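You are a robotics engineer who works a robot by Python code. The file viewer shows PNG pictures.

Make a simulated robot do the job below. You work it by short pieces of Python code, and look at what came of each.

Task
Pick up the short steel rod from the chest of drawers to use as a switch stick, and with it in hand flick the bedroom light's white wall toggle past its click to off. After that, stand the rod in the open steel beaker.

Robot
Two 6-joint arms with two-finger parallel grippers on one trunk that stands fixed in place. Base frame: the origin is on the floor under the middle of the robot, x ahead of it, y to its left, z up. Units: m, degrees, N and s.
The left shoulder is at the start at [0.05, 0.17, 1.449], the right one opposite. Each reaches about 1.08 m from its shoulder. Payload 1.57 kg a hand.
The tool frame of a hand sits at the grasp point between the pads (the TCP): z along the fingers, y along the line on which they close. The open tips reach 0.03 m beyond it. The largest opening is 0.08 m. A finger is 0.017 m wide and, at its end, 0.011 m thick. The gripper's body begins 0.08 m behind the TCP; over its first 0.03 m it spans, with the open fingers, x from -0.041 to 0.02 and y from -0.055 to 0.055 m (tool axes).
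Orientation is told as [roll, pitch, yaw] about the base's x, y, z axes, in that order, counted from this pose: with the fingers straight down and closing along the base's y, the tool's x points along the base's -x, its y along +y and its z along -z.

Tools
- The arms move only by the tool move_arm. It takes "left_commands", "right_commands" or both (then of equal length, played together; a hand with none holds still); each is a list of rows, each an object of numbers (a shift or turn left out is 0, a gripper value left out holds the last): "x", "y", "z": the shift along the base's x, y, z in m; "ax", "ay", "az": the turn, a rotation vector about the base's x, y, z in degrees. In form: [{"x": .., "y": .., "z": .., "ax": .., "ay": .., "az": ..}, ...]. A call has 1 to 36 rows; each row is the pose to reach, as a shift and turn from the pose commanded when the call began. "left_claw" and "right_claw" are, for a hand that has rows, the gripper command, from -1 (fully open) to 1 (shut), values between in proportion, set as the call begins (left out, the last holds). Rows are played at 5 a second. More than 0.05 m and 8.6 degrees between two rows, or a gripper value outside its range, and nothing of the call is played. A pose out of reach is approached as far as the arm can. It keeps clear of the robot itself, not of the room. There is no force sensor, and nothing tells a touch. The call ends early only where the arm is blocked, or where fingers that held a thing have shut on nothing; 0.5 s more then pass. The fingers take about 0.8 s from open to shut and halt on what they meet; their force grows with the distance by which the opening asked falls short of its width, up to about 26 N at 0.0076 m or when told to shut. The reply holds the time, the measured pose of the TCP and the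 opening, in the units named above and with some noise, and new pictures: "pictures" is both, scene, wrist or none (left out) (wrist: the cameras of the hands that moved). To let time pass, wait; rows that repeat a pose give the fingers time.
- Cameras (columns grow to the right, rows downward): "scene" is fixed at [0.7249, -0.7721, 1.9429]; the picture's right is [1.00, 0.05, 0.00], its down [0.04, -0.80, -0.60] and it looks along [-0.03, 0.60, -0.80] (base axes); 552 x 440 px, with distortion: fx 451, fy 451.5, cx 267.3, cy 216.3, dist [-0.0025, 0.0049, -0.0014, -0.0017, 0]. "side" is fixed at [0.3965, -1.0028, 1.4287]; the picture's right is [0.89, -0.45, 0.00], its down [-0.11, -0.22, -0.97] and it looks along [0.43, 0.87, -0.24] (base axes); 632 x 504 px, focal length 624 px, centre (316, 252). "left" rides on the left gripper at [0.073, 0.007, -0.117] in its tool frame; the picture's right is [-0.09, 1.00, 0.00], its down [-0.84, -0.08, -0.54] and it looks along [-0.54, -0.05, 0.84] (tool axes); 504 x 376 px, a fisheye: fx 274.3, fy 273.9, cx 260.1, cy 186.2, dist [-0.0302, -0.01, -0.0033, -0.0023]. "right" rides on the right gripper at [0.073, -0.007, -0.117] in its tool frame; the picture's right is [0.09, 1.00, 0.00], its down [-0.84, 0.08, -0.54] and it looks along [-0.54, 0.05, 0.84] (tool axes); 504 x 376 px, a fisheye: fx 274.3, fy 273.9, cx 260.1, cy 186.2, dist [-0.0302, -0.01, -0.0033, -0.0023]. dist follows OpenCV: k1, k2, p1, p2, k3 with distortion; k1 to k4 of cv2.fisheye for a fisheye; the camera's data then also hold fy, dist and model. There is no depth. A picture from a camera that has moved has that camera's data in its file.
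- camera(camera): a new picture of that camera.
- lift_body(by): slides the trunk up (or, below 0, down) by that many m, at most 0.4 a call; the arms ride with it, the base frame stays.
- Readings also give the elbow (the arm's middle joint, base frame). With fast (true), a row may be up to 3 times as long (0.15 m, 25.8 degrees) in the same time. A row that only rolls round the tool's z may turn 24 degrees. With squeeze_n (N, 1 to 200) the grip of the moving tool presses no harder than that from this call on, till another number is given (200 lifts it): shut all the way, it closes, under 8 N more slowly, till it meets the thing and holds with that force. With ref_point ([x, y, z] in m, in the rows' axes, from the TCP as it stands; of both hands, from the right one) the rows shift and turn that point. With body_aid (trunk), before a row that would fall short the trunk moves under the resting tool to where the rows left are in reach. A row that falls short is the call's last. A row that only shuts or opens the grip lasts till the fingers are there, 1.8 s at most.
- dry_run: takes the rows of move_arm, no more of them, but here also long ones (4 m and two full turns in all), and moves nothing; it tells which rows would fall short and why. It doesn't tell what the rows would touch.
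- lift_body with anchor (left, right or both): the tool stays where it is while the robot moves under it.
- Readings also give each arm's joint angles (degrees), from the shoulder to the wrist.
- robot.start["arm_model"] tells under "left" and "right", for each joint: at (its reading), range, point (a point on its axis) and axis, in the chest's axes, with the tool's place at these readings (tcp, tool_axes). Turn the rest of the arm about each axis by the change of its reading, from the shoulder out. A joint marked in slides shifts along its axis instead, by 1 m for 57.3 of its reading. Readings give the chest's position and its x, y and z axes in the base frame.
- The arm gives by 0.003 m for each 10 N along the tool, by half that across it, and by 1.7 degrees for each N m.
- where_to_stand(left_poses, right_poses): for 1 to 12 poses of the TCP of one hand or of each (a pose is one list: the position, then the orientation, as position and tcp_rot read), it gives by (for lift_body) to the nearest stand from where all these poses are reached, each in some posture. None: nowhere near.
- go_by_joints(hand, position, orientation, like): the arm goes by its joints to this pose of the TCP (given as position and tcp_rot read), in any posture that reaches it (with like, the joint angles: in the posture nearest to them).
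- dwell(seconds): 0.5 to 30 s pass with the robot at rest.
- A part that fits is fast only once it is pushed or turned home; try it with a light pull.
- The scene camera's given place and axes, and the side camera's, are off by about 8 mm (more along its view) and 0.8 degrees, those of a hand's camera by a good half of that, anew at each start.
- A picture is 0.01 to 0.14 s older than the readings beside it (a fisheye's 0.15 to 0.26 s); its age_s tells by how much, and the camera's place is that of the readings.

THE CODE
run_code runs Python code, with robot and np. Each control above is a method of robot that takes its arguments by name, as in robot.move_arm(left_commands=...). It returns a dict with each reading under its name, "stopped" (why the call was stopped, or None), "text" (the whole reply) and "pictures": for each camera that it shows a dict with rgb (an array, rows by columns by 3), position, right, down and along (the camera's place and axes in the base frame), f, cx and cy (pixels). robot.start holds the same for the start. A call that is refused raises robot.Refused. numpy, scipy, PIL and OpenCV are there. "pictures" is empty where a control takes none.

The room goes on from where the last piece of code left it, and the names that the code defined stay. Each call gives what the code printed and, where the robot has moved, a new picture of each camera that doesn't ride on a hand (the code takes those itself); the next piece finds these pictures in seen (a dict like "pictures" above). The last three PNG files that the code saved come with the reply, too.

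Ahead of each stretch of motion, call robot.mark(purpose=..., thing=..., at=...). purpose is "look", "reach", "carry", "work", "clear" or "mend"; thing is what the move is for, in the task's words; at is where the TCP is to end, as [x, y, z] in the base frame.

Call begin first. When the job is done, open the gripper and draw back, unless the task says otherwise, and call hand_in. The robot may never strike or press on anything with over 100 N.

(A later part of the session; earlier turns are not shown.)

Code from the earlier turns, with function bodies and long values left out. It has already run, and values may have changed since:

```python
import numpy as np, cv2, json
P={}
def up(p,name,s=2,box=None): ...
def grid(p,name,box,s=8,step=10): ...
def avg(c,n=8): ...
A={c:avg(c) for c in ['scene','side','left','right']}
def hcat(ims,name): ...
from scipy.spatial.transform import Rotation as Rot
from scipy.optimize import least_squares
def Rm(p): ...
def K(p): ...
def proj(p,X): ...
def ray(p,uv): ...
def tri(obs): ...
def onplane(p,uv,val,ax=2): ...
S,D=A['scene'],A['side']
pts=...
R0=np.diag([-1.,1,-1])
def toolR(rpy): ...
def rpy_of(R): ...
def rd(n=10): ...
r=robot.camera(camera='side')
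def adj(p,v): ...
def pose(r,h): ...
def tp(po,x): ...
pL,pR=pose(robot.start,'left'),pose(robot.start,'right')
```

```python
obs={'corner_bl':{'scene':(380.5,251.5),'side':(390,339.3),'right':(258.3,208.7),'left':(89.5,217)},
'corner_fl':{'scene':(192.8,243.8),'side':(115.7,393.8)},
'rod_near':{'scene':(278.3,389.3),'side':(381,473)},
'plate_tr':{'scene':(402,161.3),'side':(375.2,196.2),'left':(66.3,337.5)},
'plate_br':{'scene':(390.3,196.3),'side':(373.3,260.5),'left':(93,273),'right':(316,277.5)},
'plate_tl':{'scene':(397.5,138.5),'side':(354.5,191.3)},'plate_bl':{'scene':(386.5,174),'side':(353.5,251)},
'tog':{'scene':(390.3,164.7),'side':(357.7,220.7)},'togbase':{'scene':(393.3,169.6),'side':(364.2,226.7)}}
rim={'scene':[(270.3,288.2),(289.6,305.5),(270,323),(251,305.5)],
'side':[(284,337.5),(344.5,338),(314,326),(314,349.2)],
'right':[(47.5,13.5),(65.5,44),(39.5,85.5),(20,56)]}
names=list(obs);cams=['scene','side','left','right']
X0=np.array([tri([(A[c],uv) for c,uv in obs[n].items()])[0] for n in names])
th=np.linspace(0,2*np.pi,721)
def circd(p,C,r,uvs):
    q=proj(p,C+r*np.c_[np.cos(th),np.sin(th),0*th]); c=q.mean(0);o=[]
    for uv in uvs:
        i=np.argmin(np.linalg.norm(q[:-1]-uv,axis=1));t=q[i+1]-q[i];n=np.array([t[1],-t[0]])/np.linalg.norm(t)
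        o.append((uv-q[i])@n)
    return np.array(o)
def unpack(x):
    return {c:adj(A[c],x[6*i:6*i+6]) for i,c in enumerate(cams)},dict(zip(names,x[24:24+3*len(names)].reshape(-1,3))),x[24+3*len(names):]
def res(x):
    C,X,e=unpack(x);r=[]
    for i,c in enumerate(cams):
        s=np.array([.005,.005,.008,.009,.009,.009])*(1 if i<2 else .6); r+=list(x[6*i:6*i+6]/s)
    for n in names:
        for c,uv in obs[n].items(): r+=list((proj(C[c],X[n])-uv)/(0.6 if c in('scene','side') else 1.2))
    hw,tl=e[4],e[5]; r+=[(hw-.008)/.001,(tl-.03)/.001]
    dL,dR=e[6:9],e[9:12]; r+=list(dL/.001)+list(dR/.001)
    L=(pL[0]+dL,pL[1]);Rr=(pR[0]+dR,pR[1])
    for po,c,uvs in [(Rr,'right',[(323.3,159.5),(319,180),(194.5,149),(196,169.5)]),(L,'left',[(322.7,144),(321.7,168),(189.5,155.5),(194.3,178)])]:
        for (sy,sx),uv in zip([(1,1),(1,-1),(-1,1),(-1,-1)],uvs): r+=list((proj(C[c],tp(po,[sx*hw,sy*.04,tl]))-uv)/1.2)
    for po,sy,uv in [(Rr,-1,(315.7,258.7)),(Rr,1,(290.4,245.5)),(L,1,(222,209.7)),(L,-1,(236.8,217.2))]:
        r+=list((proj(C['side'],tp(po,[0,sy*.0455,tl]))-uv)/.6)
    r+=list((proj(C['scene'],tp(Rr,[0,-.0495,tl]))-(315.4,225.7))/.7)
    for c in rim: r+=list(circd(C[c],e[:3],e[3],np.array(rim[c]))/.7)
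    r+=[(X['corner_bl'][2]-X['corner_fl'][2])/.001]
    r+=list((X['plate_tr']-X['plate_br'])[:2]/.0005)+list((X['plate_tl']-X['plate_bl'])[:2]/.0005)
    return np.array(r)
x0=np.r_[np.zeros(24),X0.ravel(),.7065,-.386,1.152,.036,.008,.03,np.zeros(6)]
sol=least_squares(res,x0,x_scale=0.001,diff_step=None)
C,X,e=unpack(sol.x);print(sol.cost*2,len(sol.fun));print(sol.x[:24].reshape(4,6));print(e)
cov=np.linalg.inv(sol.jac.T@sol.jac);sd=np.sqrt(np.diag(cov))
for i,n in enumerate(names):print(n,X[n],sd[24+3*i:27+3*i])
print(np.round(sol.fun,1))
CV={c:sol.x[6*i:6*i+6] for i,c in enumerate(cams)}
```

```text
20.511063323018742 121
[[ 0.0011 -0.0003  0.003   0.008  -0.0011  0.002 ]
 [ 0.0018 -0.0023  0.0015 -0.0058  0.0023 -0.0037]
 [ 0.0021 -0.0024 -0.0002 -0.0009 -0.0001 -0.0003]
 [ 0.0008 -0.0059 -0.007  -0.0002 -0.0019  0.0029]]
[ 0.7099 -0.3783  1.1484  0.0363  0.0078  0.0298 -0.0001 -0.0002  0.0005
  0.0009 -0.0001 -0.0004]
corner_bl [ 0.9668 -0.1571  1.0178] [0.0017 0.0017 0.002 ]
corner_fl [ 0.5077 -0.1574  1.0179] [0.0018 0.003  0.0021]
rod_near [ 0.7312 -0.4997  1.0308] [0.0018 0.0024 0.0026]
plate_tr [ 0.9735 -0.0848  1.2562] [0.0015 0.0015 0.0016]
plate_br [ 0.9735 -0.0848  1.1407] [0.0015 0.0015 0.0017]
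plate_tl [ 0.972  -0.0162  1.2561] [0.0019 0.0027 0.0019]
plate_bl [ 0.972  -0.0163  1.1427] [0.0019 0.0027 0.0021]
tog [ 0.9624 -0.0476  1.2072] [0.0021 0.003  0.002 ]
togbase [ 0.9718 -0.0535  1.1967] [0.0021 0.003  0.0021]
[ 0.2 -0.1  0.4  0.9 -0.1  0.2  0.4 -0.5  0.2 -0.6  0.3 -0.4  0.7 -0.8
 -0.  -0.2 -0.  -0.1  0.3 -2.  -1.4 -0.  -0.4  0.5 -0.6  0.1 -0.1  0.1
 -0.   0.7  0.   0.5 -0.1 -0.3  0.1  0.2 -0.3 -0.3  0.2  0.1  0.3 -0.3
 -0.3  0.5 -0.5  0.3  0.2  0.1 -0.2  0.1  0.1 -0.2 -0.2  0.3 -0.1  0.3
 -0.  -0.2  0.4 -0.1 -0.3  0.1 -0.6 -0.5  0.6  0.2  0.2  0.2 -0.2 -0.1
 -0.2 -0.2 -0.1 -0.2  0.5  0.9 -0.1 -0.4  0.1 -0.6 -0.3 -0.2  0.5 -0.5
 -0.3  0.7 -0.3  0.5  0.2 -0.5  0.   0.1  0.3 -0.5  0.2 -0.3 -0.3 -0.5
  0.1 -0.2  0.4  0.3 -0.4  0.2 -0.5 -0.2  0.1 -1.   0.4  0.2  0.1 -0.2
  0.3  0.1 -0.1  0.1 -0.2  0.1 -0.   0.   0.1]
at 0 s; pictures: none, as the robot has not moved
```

```python
S,D,Rc=C['scene'],C['side'],C['right']
zc=1.0313
a=onplane(S,(278.3,389.3),zc);b=onplane(S,(391,393.5),zc);print(a,b,np.linalg.norm(b-a))
print(onplane(D,(381,473),zc),onplane(D,(529,427),zc),onplane(Rc,(63,189),zc))
d=(b-a)/np.linalg.norm(b-a)
def sil(p,uv,a,d):
    r=ray(p,uv);n=np.cross(r,d);n/=np.linalg.norm(n)
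    t=np.linalg.lstsq(np.c_[r,-d],a-p['position'],rcond=None)[0]
    return round(t[1],4),round((p['position']-a)@n,4)
for uv in [(380,461),(400,455.3),(420,450),(440,444.8),(450,442),(460,438.5),(480,431),(500,423.5),(520,416.3)]: print('top',sil(D,uv,a,d))
for uv in [(386,484.5),(400,479.5),(420,472),(440,464.5),(460,458),(480,452.5),(500,447),(530,439)]: print('bot',sil(D,uv,a,d))
print('fishing butt',tri([(S,(413,163)),(D,(414,107))]))
print('reel',tri([(S,(408.5,247.5)),(D,(469,139))]))
print('hook',tri([(S,(414,295)),(D,(528,103))]))
for z in [1.018,1.04,1.06,1.1]: 
    q=onplane(S,(247,432),z);print('box',q,proj(D,q),proj(Rc,q))
print('jar',tri([(S,(301,280)),(Rc,(143,88))]))
print('beaker base',onplane(D,(314,447.3),1.018),onplane(S,(270,345),1.018))
for rows in [[{'z':-0.03}],[{'z':-0.15}],[{'y':-0.33,'z':-0.18,'ay':-30}]]:
    print(robot.dry_run(right_commands=rows)['text'])
```

```text
[ 0.7315 -0.5001  1.0313] [ 0.9521 -0.497   1.0313] 0.22053031176617954
[ 0.7307 -0.5002  1.0313] [ 0.9469 -0.4992  1.0313] [ 0.9515 -0.4984  1.0313]
top (np.float64(0.0024), np.float64(-0.012))
top (np.float64(0.0286), np.float64(-0.0115))
top (np.float64(0.0556), np.float64(-0.0107))
top (np.float64(0.0835), np.float64(-0.0096))
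top (np.float64(0.0979), np.float64(-0.0093))
top (np.float64(0.1128), np.float64(-0.0097))
top (np.float64(0.1439), np.float64(-0.0111))
top (np.float64(0.1761), np.float64(-0.0126))
top (np.float64(0.2096), np.float64(-0.0137))
bot (np.float64(0.0007), np.float64(0.0127))
bot (np.float64(0.0191), np.float64(0.0123))
bot (np.float64(0.0463), np.float64(0.0114))
bot (np.float64(0.0746), np.float64(0.0105))
bot (np.float64(0.1034), np.float64(0.0105))
bot (np.float64(0.1328), np.float64(0.0116))
bot (np.float64(0.1632), np.float64(0.0128))
bot (np.float64(0.2107), np.float64(0.0148))
fishing butt (array([ 0.9346, -0.2443,  1.4117]), [array([0.2, 0.2]), array([-0.3, -0.1])])
reel (array([ 0.9171, -0.3867,  1.3764]), [array([0.6, 0.5]), array([-0.9, -0.2])])
hook (array([ 0.9006, -0.4926,  1.4217]), [array([2.3, 2.1]), array([-3.7, -0.6])])
box [ 0.6757 -0.5778  1.018 ] [375.2446 544.1175] [18.3222 40.6051]
box [ 0.6769 -0.5824  1.04  ] [379.6057 526.6218] [ 9.1837 44.7316]
box [ 0.678  -0.5865  1.06  ] [383.6878 510.2454] [ 0.8771 48.8927]
box [ 0.6801 -0.5949  1.1   ] [392.2076 476.066 ] [-15.3942  58.4928]
jar (array([ 0.7709, -0.288 ,  1.0925]), [array([ 0., -0.]), array([-0. , -0.1])])
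beaker base [ 0.6977 -0.4034  1.018 ] [ 0.7105 -0.4057  1.018 ]
right hand would fall short: row 1 (row 1: the arm can't take that pose from this posture; short by 0.029 m and 0.0 degrees; no clear posture reaches the last pose from here; with body_aid the robot looks for a place from which the rows are in reach)
right hand would fall short: row 1 (row 1: the arm can't take that pose from this posture; short by 0.149 m and 0.0 degrees; the last pose is in reach with the trunk moved by -0.15 m; with body_aid the robot looks for a place from which the rows are in reach)
right hand would fall short: row 1 (row 1: the arm can't take that pose from this posture; short by 0.373 m and 30.0 degrees; no clear posture reaches the last pose from here; with body_aid the robot looks for a place from which the rows are in reach)
at 0 s; pictures: scene, side
```

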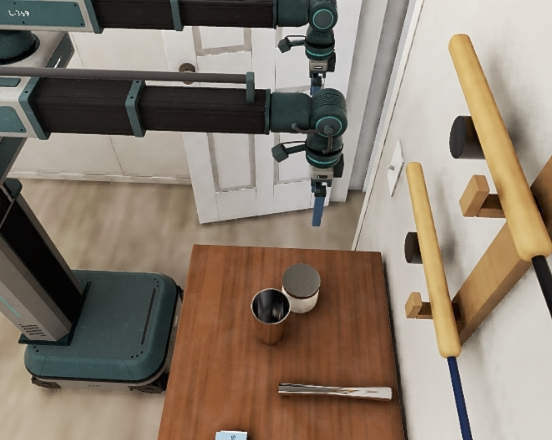

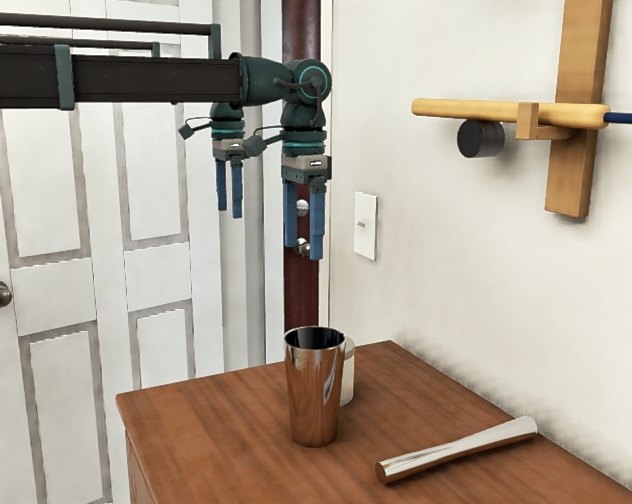

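```python
LW=0.22
Rcmd=R0.copy()
def prof(n,ramp=0.25):
    t=np.linspace(0,1,2001);v=np.minimum(1,np.minimum(t,1-t)/ramp);s=np.cumsum(v);s=(s-s[0])/(s[-1]-s[0])
    return np.interp(np.arange(1,n+1)/n,t,s)
def mkrows(path):
    # path: list of (wrist shift xy, tool R)
    rows=[]
    for w,R in path:
        dp=np.r_[w[0],w[1],0]+LW*(R[:,2]-Rcmd[:,2]);rv=Rot.from_matrix(R@Rcmd.T).as_rotvec(degrees=True)
        rows.append(dict(zip(['x','y','z','ax','ay','az'],[float(v) for v in np.r_[dp,rv]])))
    return rows
def steps(rows):
    p=np.array([[0,0,0]]+[[r['x'],r['y'],r['z']] for r in rows]);q=Rot.from_rotvec([[0,0,0]]+[[r['ax'],r['ay'],r['az']] for r in rows],degrees=True)
    return np.linalg.norm(np.diff(p,axis=0),axis=1).max(),np.degrees((q[1:]*q[:-1].inv()).magnitude()).max()
def slerp(Ra,Rb,s): return Rot.from_rotvec(s*Rot.from_matrix(Rb@Ra.T).as_rotvec()).as_matrix()@Ra
Rg=toolR([0,-20,0.6]); G=np.array([0.813,-0.4992,1.031]); zg=0.0213
Tg=G-zg*Rg[:,2]; Wg=Tg-LW*Rg[:,2]; W0=pR[0]-LW*R0[:,2]
print(Tg,Wg,W0)
rows=mkrows([((Wg-W0)[:2]*s,slerp(Rcmd,Rg,s)) for s in prof(10)]);print(steps(rows),rows[-1])
dr=robot.dry_run(right_commands=rows);print(dr)
if 'short' not in dr['text']:
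    robot.mark(purpose='reach',thing='short steel rod',at=[float(v) for v in Tg])
    r1=robot.move_arm(right_commands=rows,right_claw=-0.3);Rcmd=Rg.copy();print(r1['text'])
    B={c:avg(c) for c in ['scene','side','right']}
    up(B['right'],'right.png')
```

```text
[ 0.8057 -0.4993  1.051 ] [ 0.7305 -0.5001  1.2577] [ 0.7924 -0.1701  1.4468]
(np.float64(0.04397153922354824), np.float64(2.667854192715361)) {'x': 0.013315370389928444, 'y': -0.32917628725152187, 'z': 0.013267623427100122, 'ax': 0.10471975121580868, 'ay': -19.999816483640245, 'az': 0.5938952212251054}
{'stopped': None, 'text': 'every row is in reach', 'every row is in reach': '', 'pictures': {}}
time_s: 2.5
left_position: [0.7941, 0.1696, 1.2274]
left_tcp_rot: [0.1, 0.1, -0.1]
left_width: 0.0798
left_joint angles: [0.0, 0.0, 9.1, 10.5, -0.1, -90.0, 0.1]
left_elbow: [0.6911, 0.1674, 1.4477]
right_position: [0.8057, -0.5022, 1.2403]
right_tcp_rot: [0.2, -19.9, 0.7]
right_width: 0.052
right_joint angles: [26.1, 0.0, 9.0, 11.4, 9.5, -72.3, -28.3]
right_elbow: [0.6363, -0.4624, 1.4473]
right joints allow a turn about the tool's z of: [200.0, -140.0]
trunk travel left (down, up): [-0.954, 0.016]
chest position: [0.0027, -0.0008, 1.4483]
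chest axes: [[1.0, -0.0001, -0.0017], [0.0001, 1.0, 0.0005], [0.0017, -0.0005, 1.0]]
at 3 s; pictures: scene, side, right.png
```

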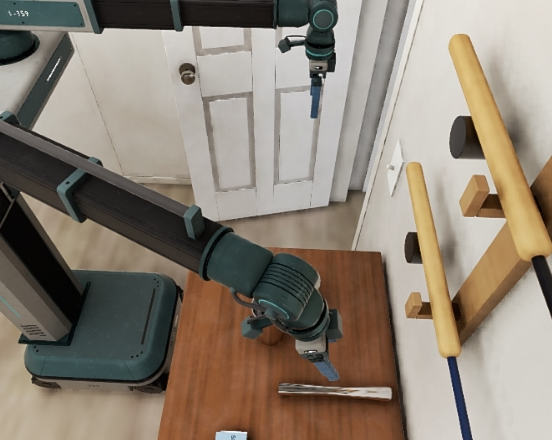

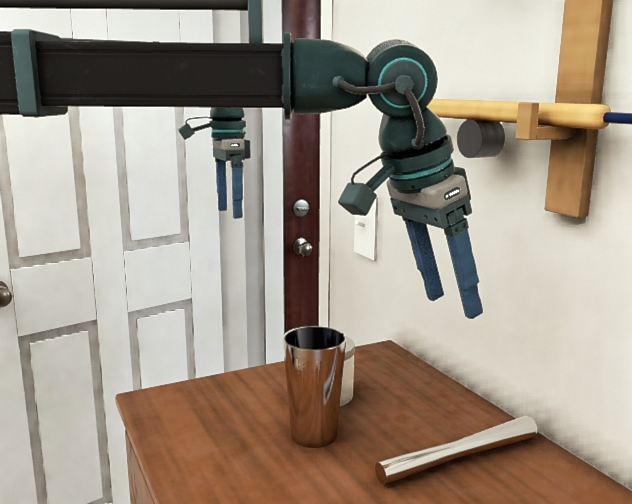

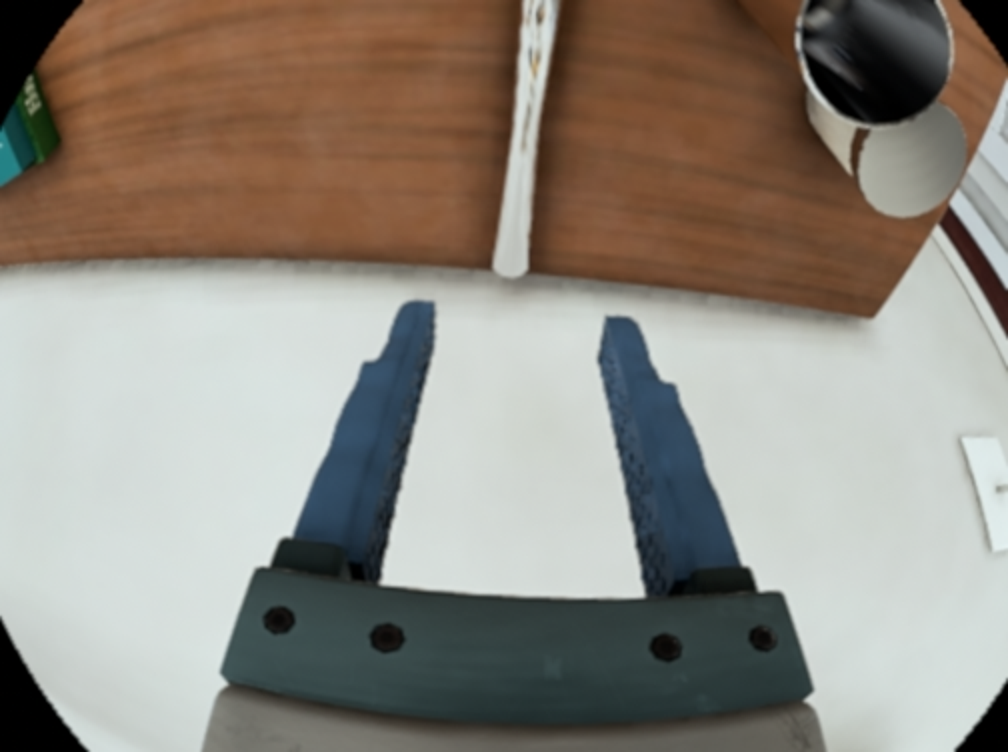

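```python
def cal(p,c): return adj(p,CV[c])
p1=pose(r1,'right');Rc1=cal(B['right'],'right')
print((B['right']['position']-p1[0])@p1[1])
for n in ['corner_bl','plate_br','plate_tr','plate_bl']: print(n,proj(Rc1,X[n]))
print('rod',proj(Rc1,[[.951,-.498,1.0323],[.813,-.4992,1.031]]))
for sy in [1,-1]: print(proj(D,tp(p1,[0,sy*.0315,.03])),proj(S,tp(p1,[0,sy*.0355,.03])))
grid(B['right'],'a.png',(385,0,504,290),4)
hcat([grid(B['right'],None,(230,0,295,150),6),grid(B['right'],None,(420,140,504,285),7)],'b.png')
hcat([grid(B['side'],None,(415,275,495,330),10),grid(B['scene'],None,(310,355,350,390),12)],'c.png')
```

```text
[ 0.0721 -0.0063 -0.1175]
corner_bl [437.9533 159.4669]
plate_br [481.5653 217.9202]
plate_tr [497.8466 275.3666]
plate_bl [499.6541 218.6201]
rod [[256.5005 133.6354]
 [266.3292  44.9003]]
[436.1303 295.7931] [330.6873 338.8403]
[474.468  313.2644] [332.6704 381.6149]
at 3 s; pictures: a.png, b.png, c.png
```

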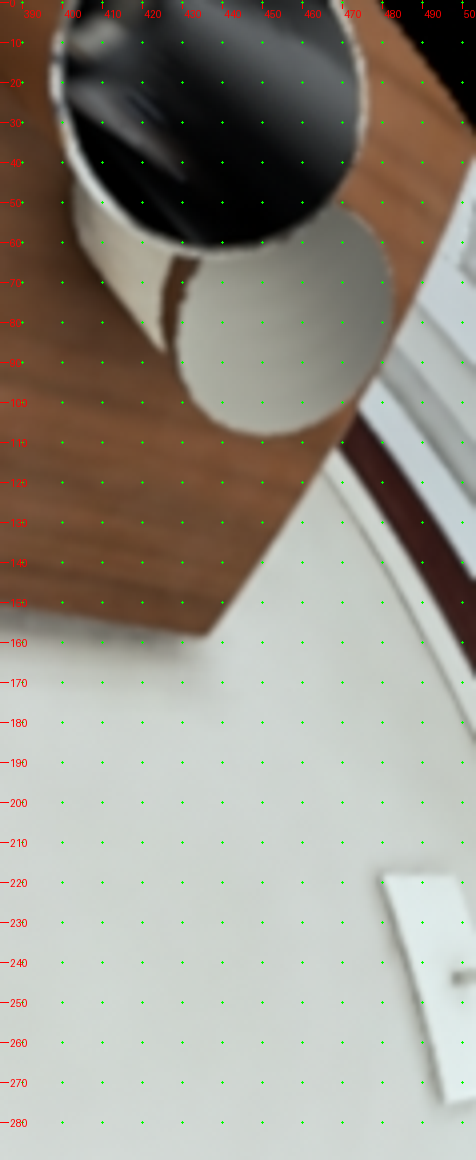

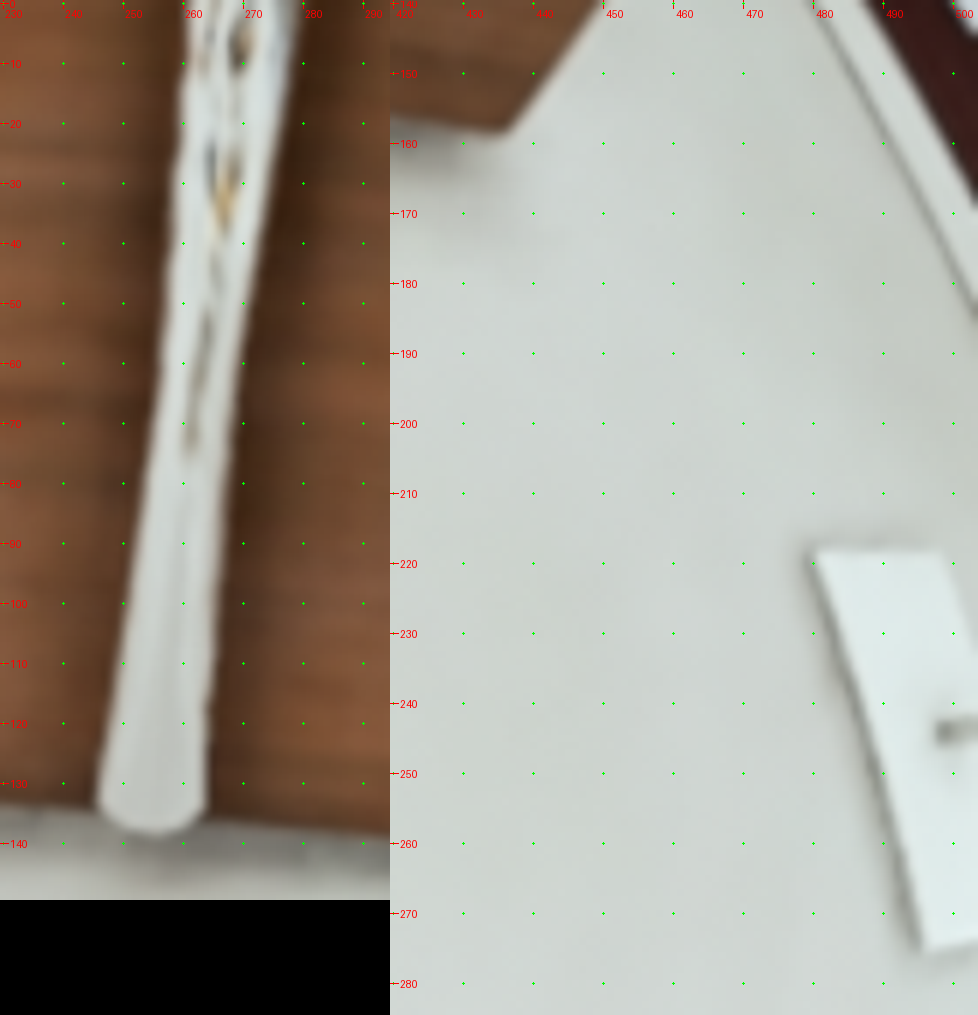

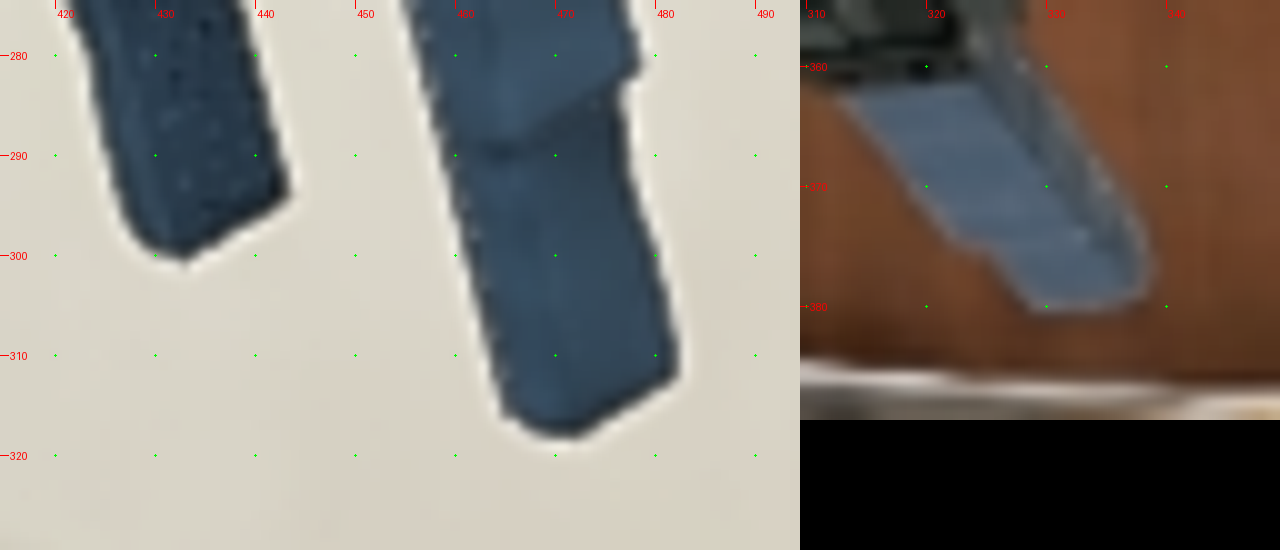

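```python
N0=len(sol.x)
def shifted(p,po,dv):
    Q=Rot.from_rotvec(dv[3:]).as_matrix();q=dict(p)
    q['position']=po[0]+dv[:3]+Q@(p['position']-po[0]);q['right'],q['down'],q['along']=(Q@Rm(p)).T
    return q,(po[0]+dv[:3],Q@po[1])
def res2(x):
    r=list(res(x[:N0]));Cc,Xx,e=unpack(x[:N0]);dv=x[N0:N0+6];r+=list(dv/np.array([.001]*3+[.002]*3))
    c1,po=shifted(adj(B['right'],x[18:24]),p1,dv);hw,tl=e[4],e[5]
    for n,uv in [('corner_bl',(436,159)),('plate_br',(480.2,218.2)),('plate_tr',(495.8,275.5)),('plate_bl',(498.3,218.3))]: r+=list((proj(c1,Xx[n])-uv)/.8)
    r+=list(circd(c1,e[:3],e[3],np.array([(398.3,17),(475.8,25),(439,62.3),(411.5,52)]))/.8)
    for xx,uv in [([hw,.026,tl],(433,300.7)),([-hw,.026,tl],(443.7,294.5)),([hw,-.026,tl],(464.7,316))]: r+=list((proj(Cc['side'],tp(po,xx))-uv)/.6)
    r+=list((proj(Cc['scene'],tp(po,[0,-.0355,tl]))-(333,380.3))/1.)
    F=x[N0+6:N0+9]
    for cc,uv,s in [(c1,(254.7,133.7),.8),(Cc['scene'],(391,393.5),.8),(Cc['right'],(63,189),1.5),(Cc['side'],(530,427),1.5)]: r+=list((proj(cc,F)-uv)/s)
    r+=[(F[2]-.0143-Xx['corner_bl'][2])/.001,(Xx['rod_near'][2]-.0123-Xx['corner_bl'][2])/.001]
    return np.array(r)
sol2=least_squares(res2,np.r_[sol.x,np.zeros(6),.951,-.498,1.032],x_scale=.001)
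C,X,e=unpack(sol2.x[:N0]);print(sol2.cost*2,len(sol2.fun));print(sol2.x[:24].reshape(4,6));print(e,sol2.x[N0:])
sd=np.sqrt(np.diag(np.linalg.inv(sol2.jac.T@sol2.jac)))
for i,n in enumerate(names):print(n,X[n],sd[24+3*i:27+3*i])
CV={c:sol2.x[6*i:6*i+6] for i,c in enumerate(cams)};S,D=C['scene'],C['side']
print('lowest finger corner',tp(p1,[.0085,0,.03]))
```

```text
36.55755444255389 157
[[-0.0008  0.0003 -0.0002  0.0088  0.0002  0.002 ]
 [-0.0002 -0.0034 -0.0012 -0.0065  0.0041 -0.0059]
 [ 0.0023 -0.0025 -0.0003 -0.0016  0.0001 -0.0017]
 [ 0.0015 -0.0053 -0.0094  0.0002 -0.0018  0.0029]]
[ 0.709  -0.3797  1.149   0.0368  0.0078  0.03   -0.0001 -0.0001  0.0007
  0.0009  0.0005  0.0002] [-0.0002  0.0011 -0.0001  0.001  -0.0002  0.0003  0.9515 -0.4986  1.0317]
corner_bl [ 0.9674 -0.157   1.0177] [0.0014 0.0015 0.0016]
corner_fl [ 0.5069 -0.1576  1.0177] [0.0015 0.0027 0.0017]
rod_near [ 0.731  -0.5002  1.0305] [0.0014 0.0016 0.0017]
plate_tr [ 0.9741 -0.0845  1.2568] [0.0012 0.0014 0.0014]
plate_br [ 0.9741 -0.0844  1.1413] [0.0012 0.0014 0.0015]
plate_tl [ 0.9725 -0.0156  1.2567] [0.0017 0.0026 0.0018]
plate_bl [ 0.9725 -0.0156  1.1428] [0.0017 0.0026 0.0019]
tog [ 0.9628 -0.0472  1.2078] [0.0019 0.003  0.002 ]
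togbase [ 0.9722 -0.0531  1.1972] [0.0019 0.003  0.002 ]
lowest finger corner [ 0.8079 -0.5021  1.2092]
at 3 s; pictures: none, as the robot has not moved
```

```python
r2=robot.lift_body(by=-0.188);print(r2['text'])
p2=pose(r2,'right');print(tp(p2,[.0085,0,.03]))
B2={c:avg(c,4) for c in ['scene','side','right']}
up(B2['right'],'right.png');grid(B2['side'],'a.png',(365,395,545,495),7)
```

```text
time_s: 5.3
left_position: [0.7938, 0.1691, 1.0397]
left_tcp_rot: [0.1, 0.1, 0.0]
left_width: 0.0798
left_joint angles: [0.0, 0.0, 9.1, 10.5, -0.1, -90.0, 0.1]
left_elbow: [0.6909, 0.1723, 1.2588]
right_position: [0.8056, -0.5007, 1.0535]
right_tcp_rot: [0.2, -19.9, 0.8]
right_width: 0.052
right_joint angles: [26.1, 0.0, 9.0, 11.4, 9.4, -72.3, -28.3]
right_elbow: [0.6382, -0.46, 1.2634]
trunk travel left (down, up): [-0.766, 0.204]
chest position: [0.0016, -0.0013, 1.261]
chest axes: [[1.0, 0.0, -0.0016], [0.0, 1.0, 0.0005], [0.0016, -0.0005, 1.0]]
[ 0.8078 -0.5006  1.0224]
at 5 s; pictures: scene, side, right.png, a.png
```

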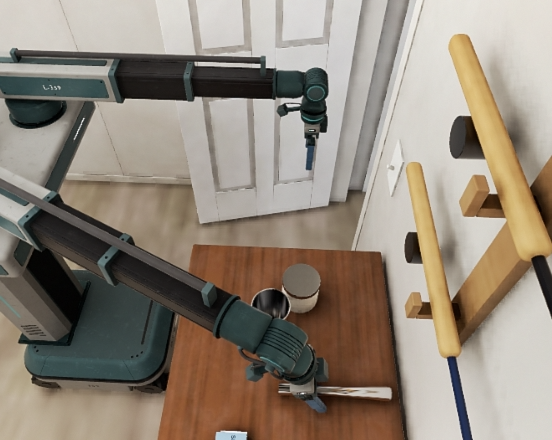

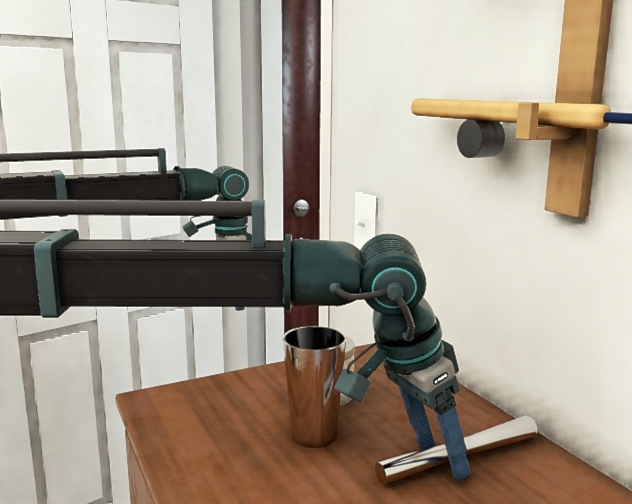

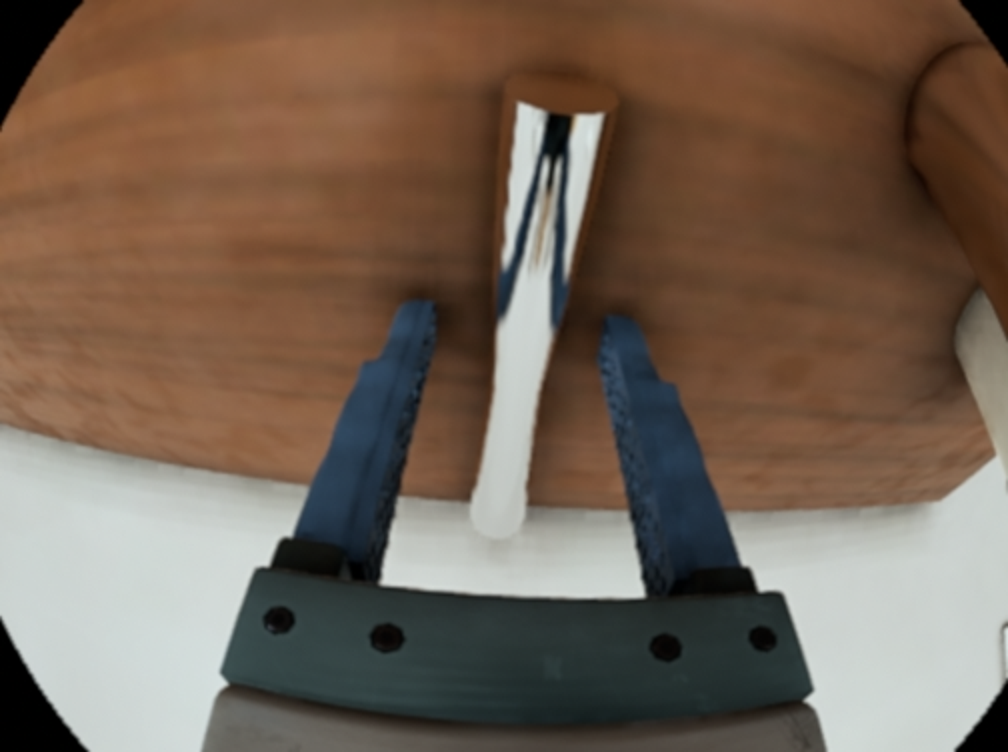

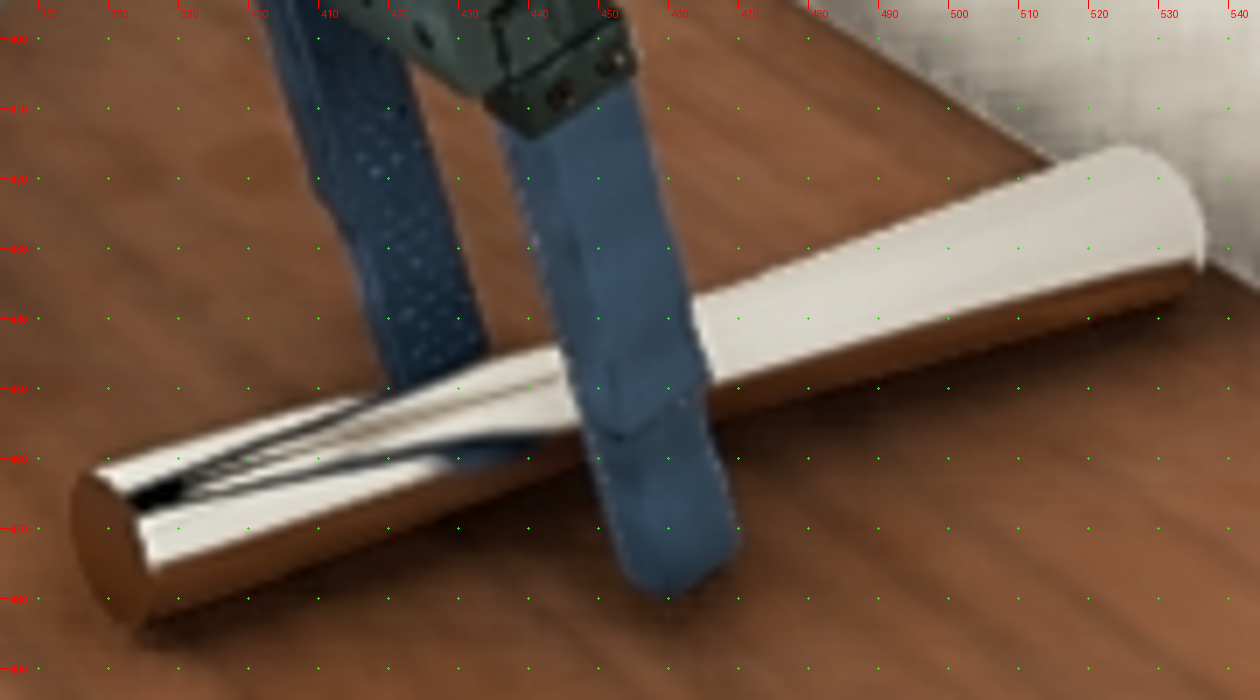

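```python
Rc2=cal(B2['right'],'right')
print(proj(Rc2,X['rod_near']),proj(Rc2,[.9515,-.4986,1.0317]),tri([(Rc2,(281,46.5)),(D,(381,473)),(S,(278.3,389.3))]))
r3=robot.move_arm(right_commands=[{'x':0}],right_claw=1);print(r3['text'])
p3=pose(r3,'right')
B3={c:avg(c,4) for c in ['side','right']}
up(B3['right'],'right.png')
```

```text
[276.2521  45.6156] [247.8854 258.2566] (array([ 0.7313, -0.4994,  1.03  ]), [array([-2.9, -0.6]), array([-0.1,  0.3]), array([ 0.2, -0.7])])
time_s: 6.6
left_position: [0.7937, 0.1695, 1.0393]
left_tcp_rot: [0.1, 0.1, -0.1]
left_width: 0.0798
left_joint angles: [0.0, 0.0, 9.1, 10.5, -0.1, -90.0, 0.0]
left_elbow: [0.6929, 0.1685, 1.2615]
right_position: [0.8054, -0.5008, 1.0533]
right_tcp_rot: [0.2, -20.1, 0.6]
right_width: 0.0185
right_joint angles: [26.2, 0.0, 9.0, 11.3, 9.6, -72.2, -28.3]
right_elbow: [0.6387, -0.46, 1.2595]
right joints allow a turn about the tool's z of: [200.0, -140.0]
trunk travel left (down, up): [-0.766, 0.204]
chest position: [0.0015, -0.0013, 1.2605]
chest axes: [[1.0, 0.0, -0.0016], [0.0, 1.0, 0.0005], [0.0016, -0.0005, 1.0]]
at 7 s; pictures: scene, side, right.png
```

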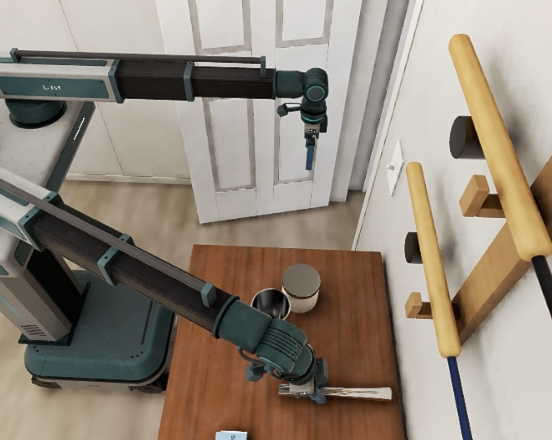

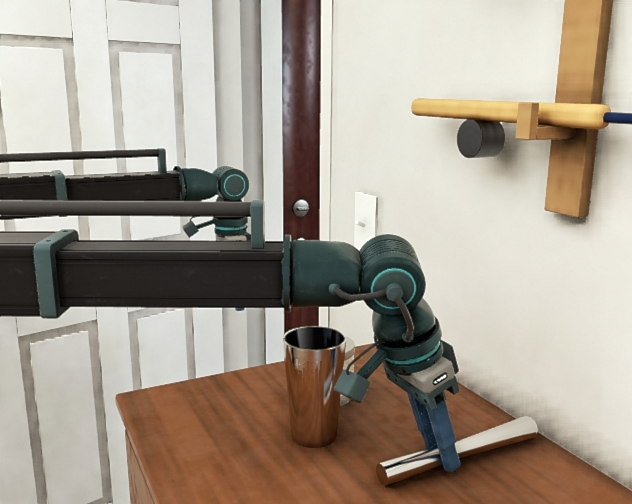

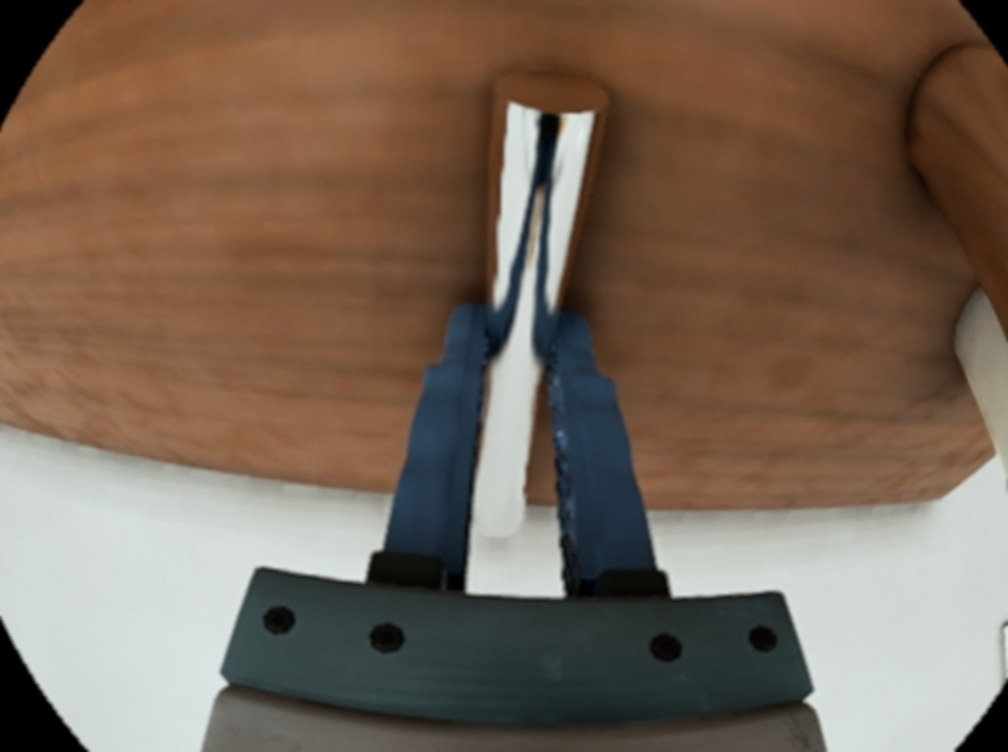

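```python
SH=np.array([.05,-.17])
def fkR(psi,q): return (Rot.from_euler('z',psi,degrees=True)*Rot.from_euler('x',q[0],degrees=True)*Rot.from_euler('y',-(q[1]+90),degrees=True)*Rot.from_euler('z',-q[2],degrees=True)).as_matrix()@R0
def psi_of(W): return np.degrees(np.arctan2(W[1]-SH[1],W[0]-SH[0]))
def ik(W,R,q0):
    return least_squares(lambda q:Rot.from_matrix(fkR(psi_of(W),q)@R.T).as_rotvec(),q0).x
def wrist(po): return po[0]-LW*po[1][:,2]
W3=wrist(p3);q3=ik(W3,Rcmd,[0,-70,0]);print(W3,q3)
nt=(np.array([.7312,-.5015,1.0303])-p3[0])@p3[1];ft=(np.array([.9515,-.4993,1.0317])-p3[0])@p3[1];print(nt,ft)
def frame(d,z):
    d=d/np.linalg.norm(d);n=z-d*(z@d);n/=np.linalg.norm(n);return np.c_[d,n,np.cross(d,n)]
def Rfor(d,phi): return frame(np.array(d,float),np.array([np.cos(np.radians(phi)),np.sin(np.radians(phi)),0]))@frame(ft-nt,np.array([0,0,1.])).T
for phi in [45,55,65]:
  for lean in [12,16]:
    Rt=Rfor([np.sin(np.radians(lean)),0,-np.cos(np.radians(lean))],phi)
    T=np.array([.954,-.05,1.213])-Rt@ft;W=T-LW*Rt[:,2]
    pts=np.array([[x,y,z] for x in(-.041,.02) for y in(-.055,.055) for z in(-.08,-.11)]);fg=np.array([[x,y,z] for x in(-.0085,.0085) for y in(-.021,.021) for z in(.03,0)])
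    print(phi,lean,T,W,ik(W,Rt,[60,-60,90]),'body x',(T+pts@Rt.T)[:,0].max(),'finger x',(T+fg@Rt.T)[:,0].max())
for phi in [30,40,55]:
    Rb=Rfor([0,0,-1],phi);T=np.array([.709,-.3797,1.17])-Rb@ft;W=T-LW*Rb[:,2];print('beaker',T,W,ik(W,Rb,[60,-60,90]))
```

```text
[ 0.7298 -0.5024  1.2599] [  9.2733 -72.2013 -28.1093]
[ 0.0776  0.0001 -0.0039] [-0.1298 -0.0003  0.0705]
45 12 [ 0.9083 -0.0661  1.3525] [ 0.7512 -0.2142  1.3951] [ 74.8889 -47.9107  91.4445] body x 0.8902982013763722 finger x 0.9446706423174375
45 16 [ 0.8988 -0.0663  1.349 ] [ 0.7404 -0.2156  1.3809] [ 78.698  -47.6346  85.9831] body x 0.8807588666212155 finger x 0.9352495879317589
55 12 [ 0.9112 -0.0686  1.3531] [ 0.7813 -0.2395  1.4015] [ 75.1544 -59.0429  87.5358] body x 0.9088143277123983 finger x 0.945987372347851
55 16 [ 0.9017 -0.0687  1.3499] [ 0.7701 -0.2405  1.3894] [ 77.8588 -58.7106  82.8326] body x 0.9009631739287298 finger x 0.9370802490821848
65 12 [ 0.9145 -0.0705  1.3538] [ 0.815  -0.2589  1.4086] [ 74.5766 -69.4889  84.1567] body x 0.929775249929487 finger x 0.947315395828383
65 16 [ 0.9049 -0.0706  1.3508] [ 0.8031 -0.2595  1.3989] [ 76.4652 -68.9909  79.8945] body x 0.9213848393354455 finger x 0.9383498675705129
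beaker [ 0.6895 -0.391   1.316 ] [ 0.5102 -0.4945  1.3903] [ 68.435  -66.7396  98.7697]
beaker [ 0.6918 -0.3942  1.316 ] [ 0.5331 -0.5273  1.3903] [ 69.7474 -77.2935  94.5385]
beaker [ 0.6961 -0.3982  1.316 ] [ 0.5773 -0.5678  1.3903] [ 70.2529 -91.9104  89.213 ]
at 7 s; pictures: none, as the robot has not moved
```

```python
robot.mark(purpose='carry',thing='short steel rod, to the wall toggle',at=[0.895,-0.067,1.36])
r4=robot.lift_body(by=0.139);print(r4['text'])
p4=pose(r4,'right')
B4={c:avg(c,4) for c in ['scene','side','right']}
hcat([grid(B3['right'],None,(210,20,320,300),4),grid(B4['right'],None,(210,20,320,300),4)],'a.png')
print(proj(D,[tp(p4,nt),tp(p4,ft)]),proj(S,[tp(p4,nt),tp(p4,ft)]))
```

```text
time_s: 8.5
left_position: [0.7927, 0.1701, 1.1778]
left_tcp_rot: [0.1, 0.1, 0.0]
left_width: 0.0798
left_joint angles: [0.0, 0.0, 9.1, 10.5, -0.1, -90.0, 0.1]
left_elbow: [0.6898, 0.1708, 1.4009]
right_position: [0.8049, -0.5015, 1.1924]
right_tcp_rot: [0.2, -20.0, 0.6]
right_width: 0.0185
right_joint angles: [26.1, 0.0, 9.0, 11.3, 9.5, -72.3, -28.3]
right_elbow: [0.6388, -0.4598, 1.4017]
trunk travel left (down, up): [-0.905, 0.065]
chest position: [0.0019, -0.0005, 1.3999]
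chest axes: [[1.0, 0.0, -0.0016], [0.0, 1.0, 0.0005], [0.0016, -0.0005, 1.0]]
[[386.2206 355.7412]
 [541.8049 321.3309]] [[279.5883 365.5246]
 [408.0846 370.4105]]
at 9 s; pictures: scene, side, a.png
```

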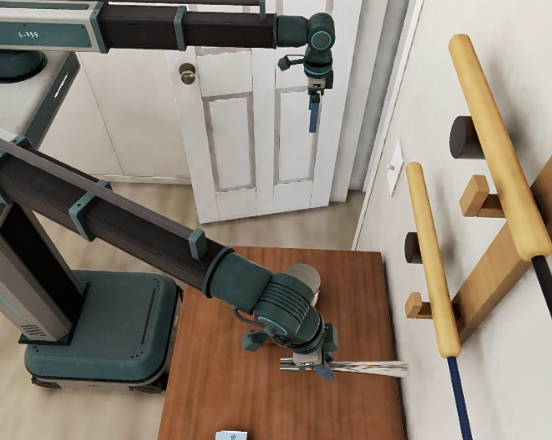

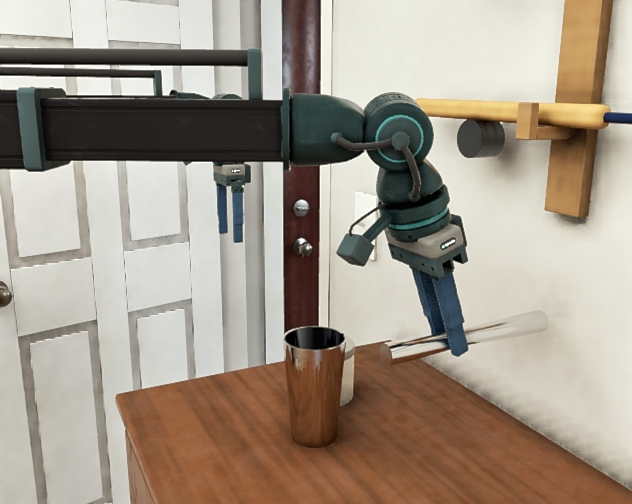

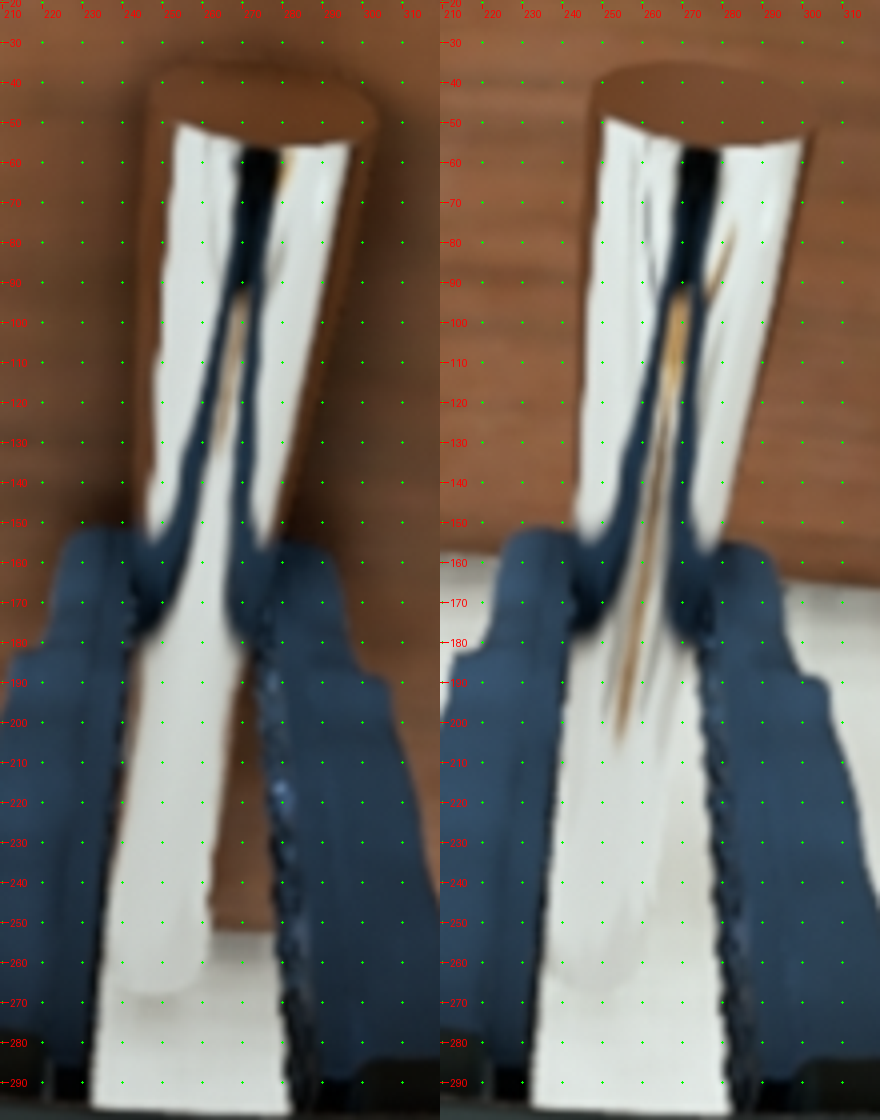

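```python
Wc=np.mean([wrist(p2)+[0,0,.139],wrist(p3)+[0,0,.139],wrist(p4)],0);print(Wc)
from scipy.optimize import brentq
def for_tip(tip,lean,phi,Wz):
    def mk(ly):
        R=Rfor([np.tan(np.radians(lean)),np.tan(np.radians(ly)),-1],phi);return np.array(tip)-R@ft-LW*R[:,2],R
    ly=brentq(lambda l:mk(l)[0][2]-Wz,-25,30);return (*mk(ly),ly)
Wp,Rp,ly=for_tip([.928,-.05,1.222],12,50,Wc[2]);print(Wp,ly)
qa=ik(Wc,Rcmd,q3);qb=ik(Wp,Rp,[75,-50,90]);print(qa,qb)
def segd(P_,a,b):
    t=np.clip((P_-a)@(b-a)/((b-a)@(b-a)),0,1);return np.linalg.norm(P_-a-np.outer(t,b-a),axis=1)
def cyl(P_,c,r,zt): return np.hypot(np.maximum(0,np.linalg.norm(P_[:,:2]-c,axis=1)-r),np.maximum(0,P_[:,2]-zt))
def clear(W,R):
    T=W+LW*R[:,2]
    sp=[(nt+(ft-nt)*t,.0145) for t in np.linspace(0,1,15)]+[([0,0,z],.025) for z in(.02,-.02,-.05)]+[([0,0,-.1],.065),([0,0,-.16],.045),([0,0,-.22],.065),([.08,-.007,-.125],.03)]
    P_=T+np.array([s[0] for s in sp])@R.T;rr=np.array([s[1] for s in sp])
    return np.array([(.973-P_[:,0]-rr).min(),(cyl(P_,[.709,-.38],.037,1.149)-rr).min(),(cyl(P_,[.771,-.288],.042,1.093)-rr).min(),
      (segd(P_,np.array([.934,-.244,1.412]),np.array([.934,-.9,1.412]))-.015-rr).min(),(segd(P_,np.array([.917,-.387,1.376]),np.array([.90,-.49,1.41]))-.03-rr).min()])
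path=[]
for s in prof(20,.22):
    W=Wc+(Wp-Wc)*s+np.array([-.022,0,0])*np.sin(np.pi*s);R=fkR(psi_of(W),qa+(qb-qa)*s);path.append(((W-Wc)[:2],R))
    print(round(s,2),W+LW*R[:,2]+R@ft,clear(W,R))
rows=mkrows(path);print(steps(rows));print(robot.dry_run(right_commands=rows)['text'])
```

```text
[ 0.7301 -0.5026  1.3991]
[ 0.7407 -0.2365  1.3991] 2.5957369845620586
[  9.2767 -72.203  -28.1202] [ 77.7188 -54.7726  89.3229]
0.01 [ 0.9523 -0.4986  1.1718] [0.0062 0.071  0.1654 0.1248 0.076 ]
0.03 [ 0.9548 -0.4928  1.1756] [0.0037 0.0584 0.157  0.1244 0.0771]
0.07 [ 0.9582 -0.4832  1.1814] [0.0003 0.0391 0.1398 0.1227 0.0784]
0.12 [ 0.9618 -0.4698  1.1884] [-0.0033  0.0203  0.1145  0.1202  0.0743]
0.18 [ 0.9645 -0.4529  1.1954] [-0.006   0.0202  0.0924  0.1168  0.0695]
0.24 [ 0.9657 -0.4347  1.2002] [-0.0072  0.0372  0.0873  0.1131  0.0649]
0.31 [ 0.9657 -0.4151  1.203 ] [-0.0072  0.0682  0.0991  0.1089  0.0606]
0.37 [ 0.9647 -0.3936  1.2038] [-0.0062  0.0996  0.1079  0.1043  0.0587]
0.44 [ 0.9631 -0.3697  1.203 ] [-0.0046  0.108   0.1188  0.0992  0.0601]
0.5 [ 0.961  -0.3431  1.201 ] [-0.0025  0.1189  0.1336  0.0936  0.0646]
0.56 [ 0.9585 -0.3136  1.1986] [0.     0.132  0.152  0.0876 0.072 ]
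0.63 [ 0.9556 -0.2812  1.1963] [0.0029 0.1471 0.1588 0.0811 0.0817]
0.69 [ 0.9524 -0.2459  1.1949] [0.0061 0.1637 0.1621 0.0743 0.0933]
0.76 [ 0.9486 -0.2081  1.1952] [0.0099 0.1814 0.1693 0.0685 0.1064]
0.82 [ 0.9442 -0.168   1.1977] [0.0143 0.1924 0.1841 0.0657 0.1206]
0.88 [ 0.9392 -0.1272  1.203 ] [0.0193 0.197  0.2057 0.066  0.1268]
0.93 [ 0.9347 -0.0935  1.2098] [0.0238 0.2015 0.2255 0.0684 0.1313]
0.97 [ 0.9311 -0.0693  1.2161] [0.0274 0.2051 0.2331 0.0711 0.1349]
0.99 [ 0.9288 -0.0548  1.2204] [0.0297 0.2074 0.2378 0.0731 0.1372]
1.0 [ 0.928 -0.05   1.222] [0.0305 0.2082 0.2394 0.0739 0.138 ]
(np.float64(0.03176361565092342), np.float64(10.122872922258958))
every row is in reach
at 9 s; pictures: scene, side
```

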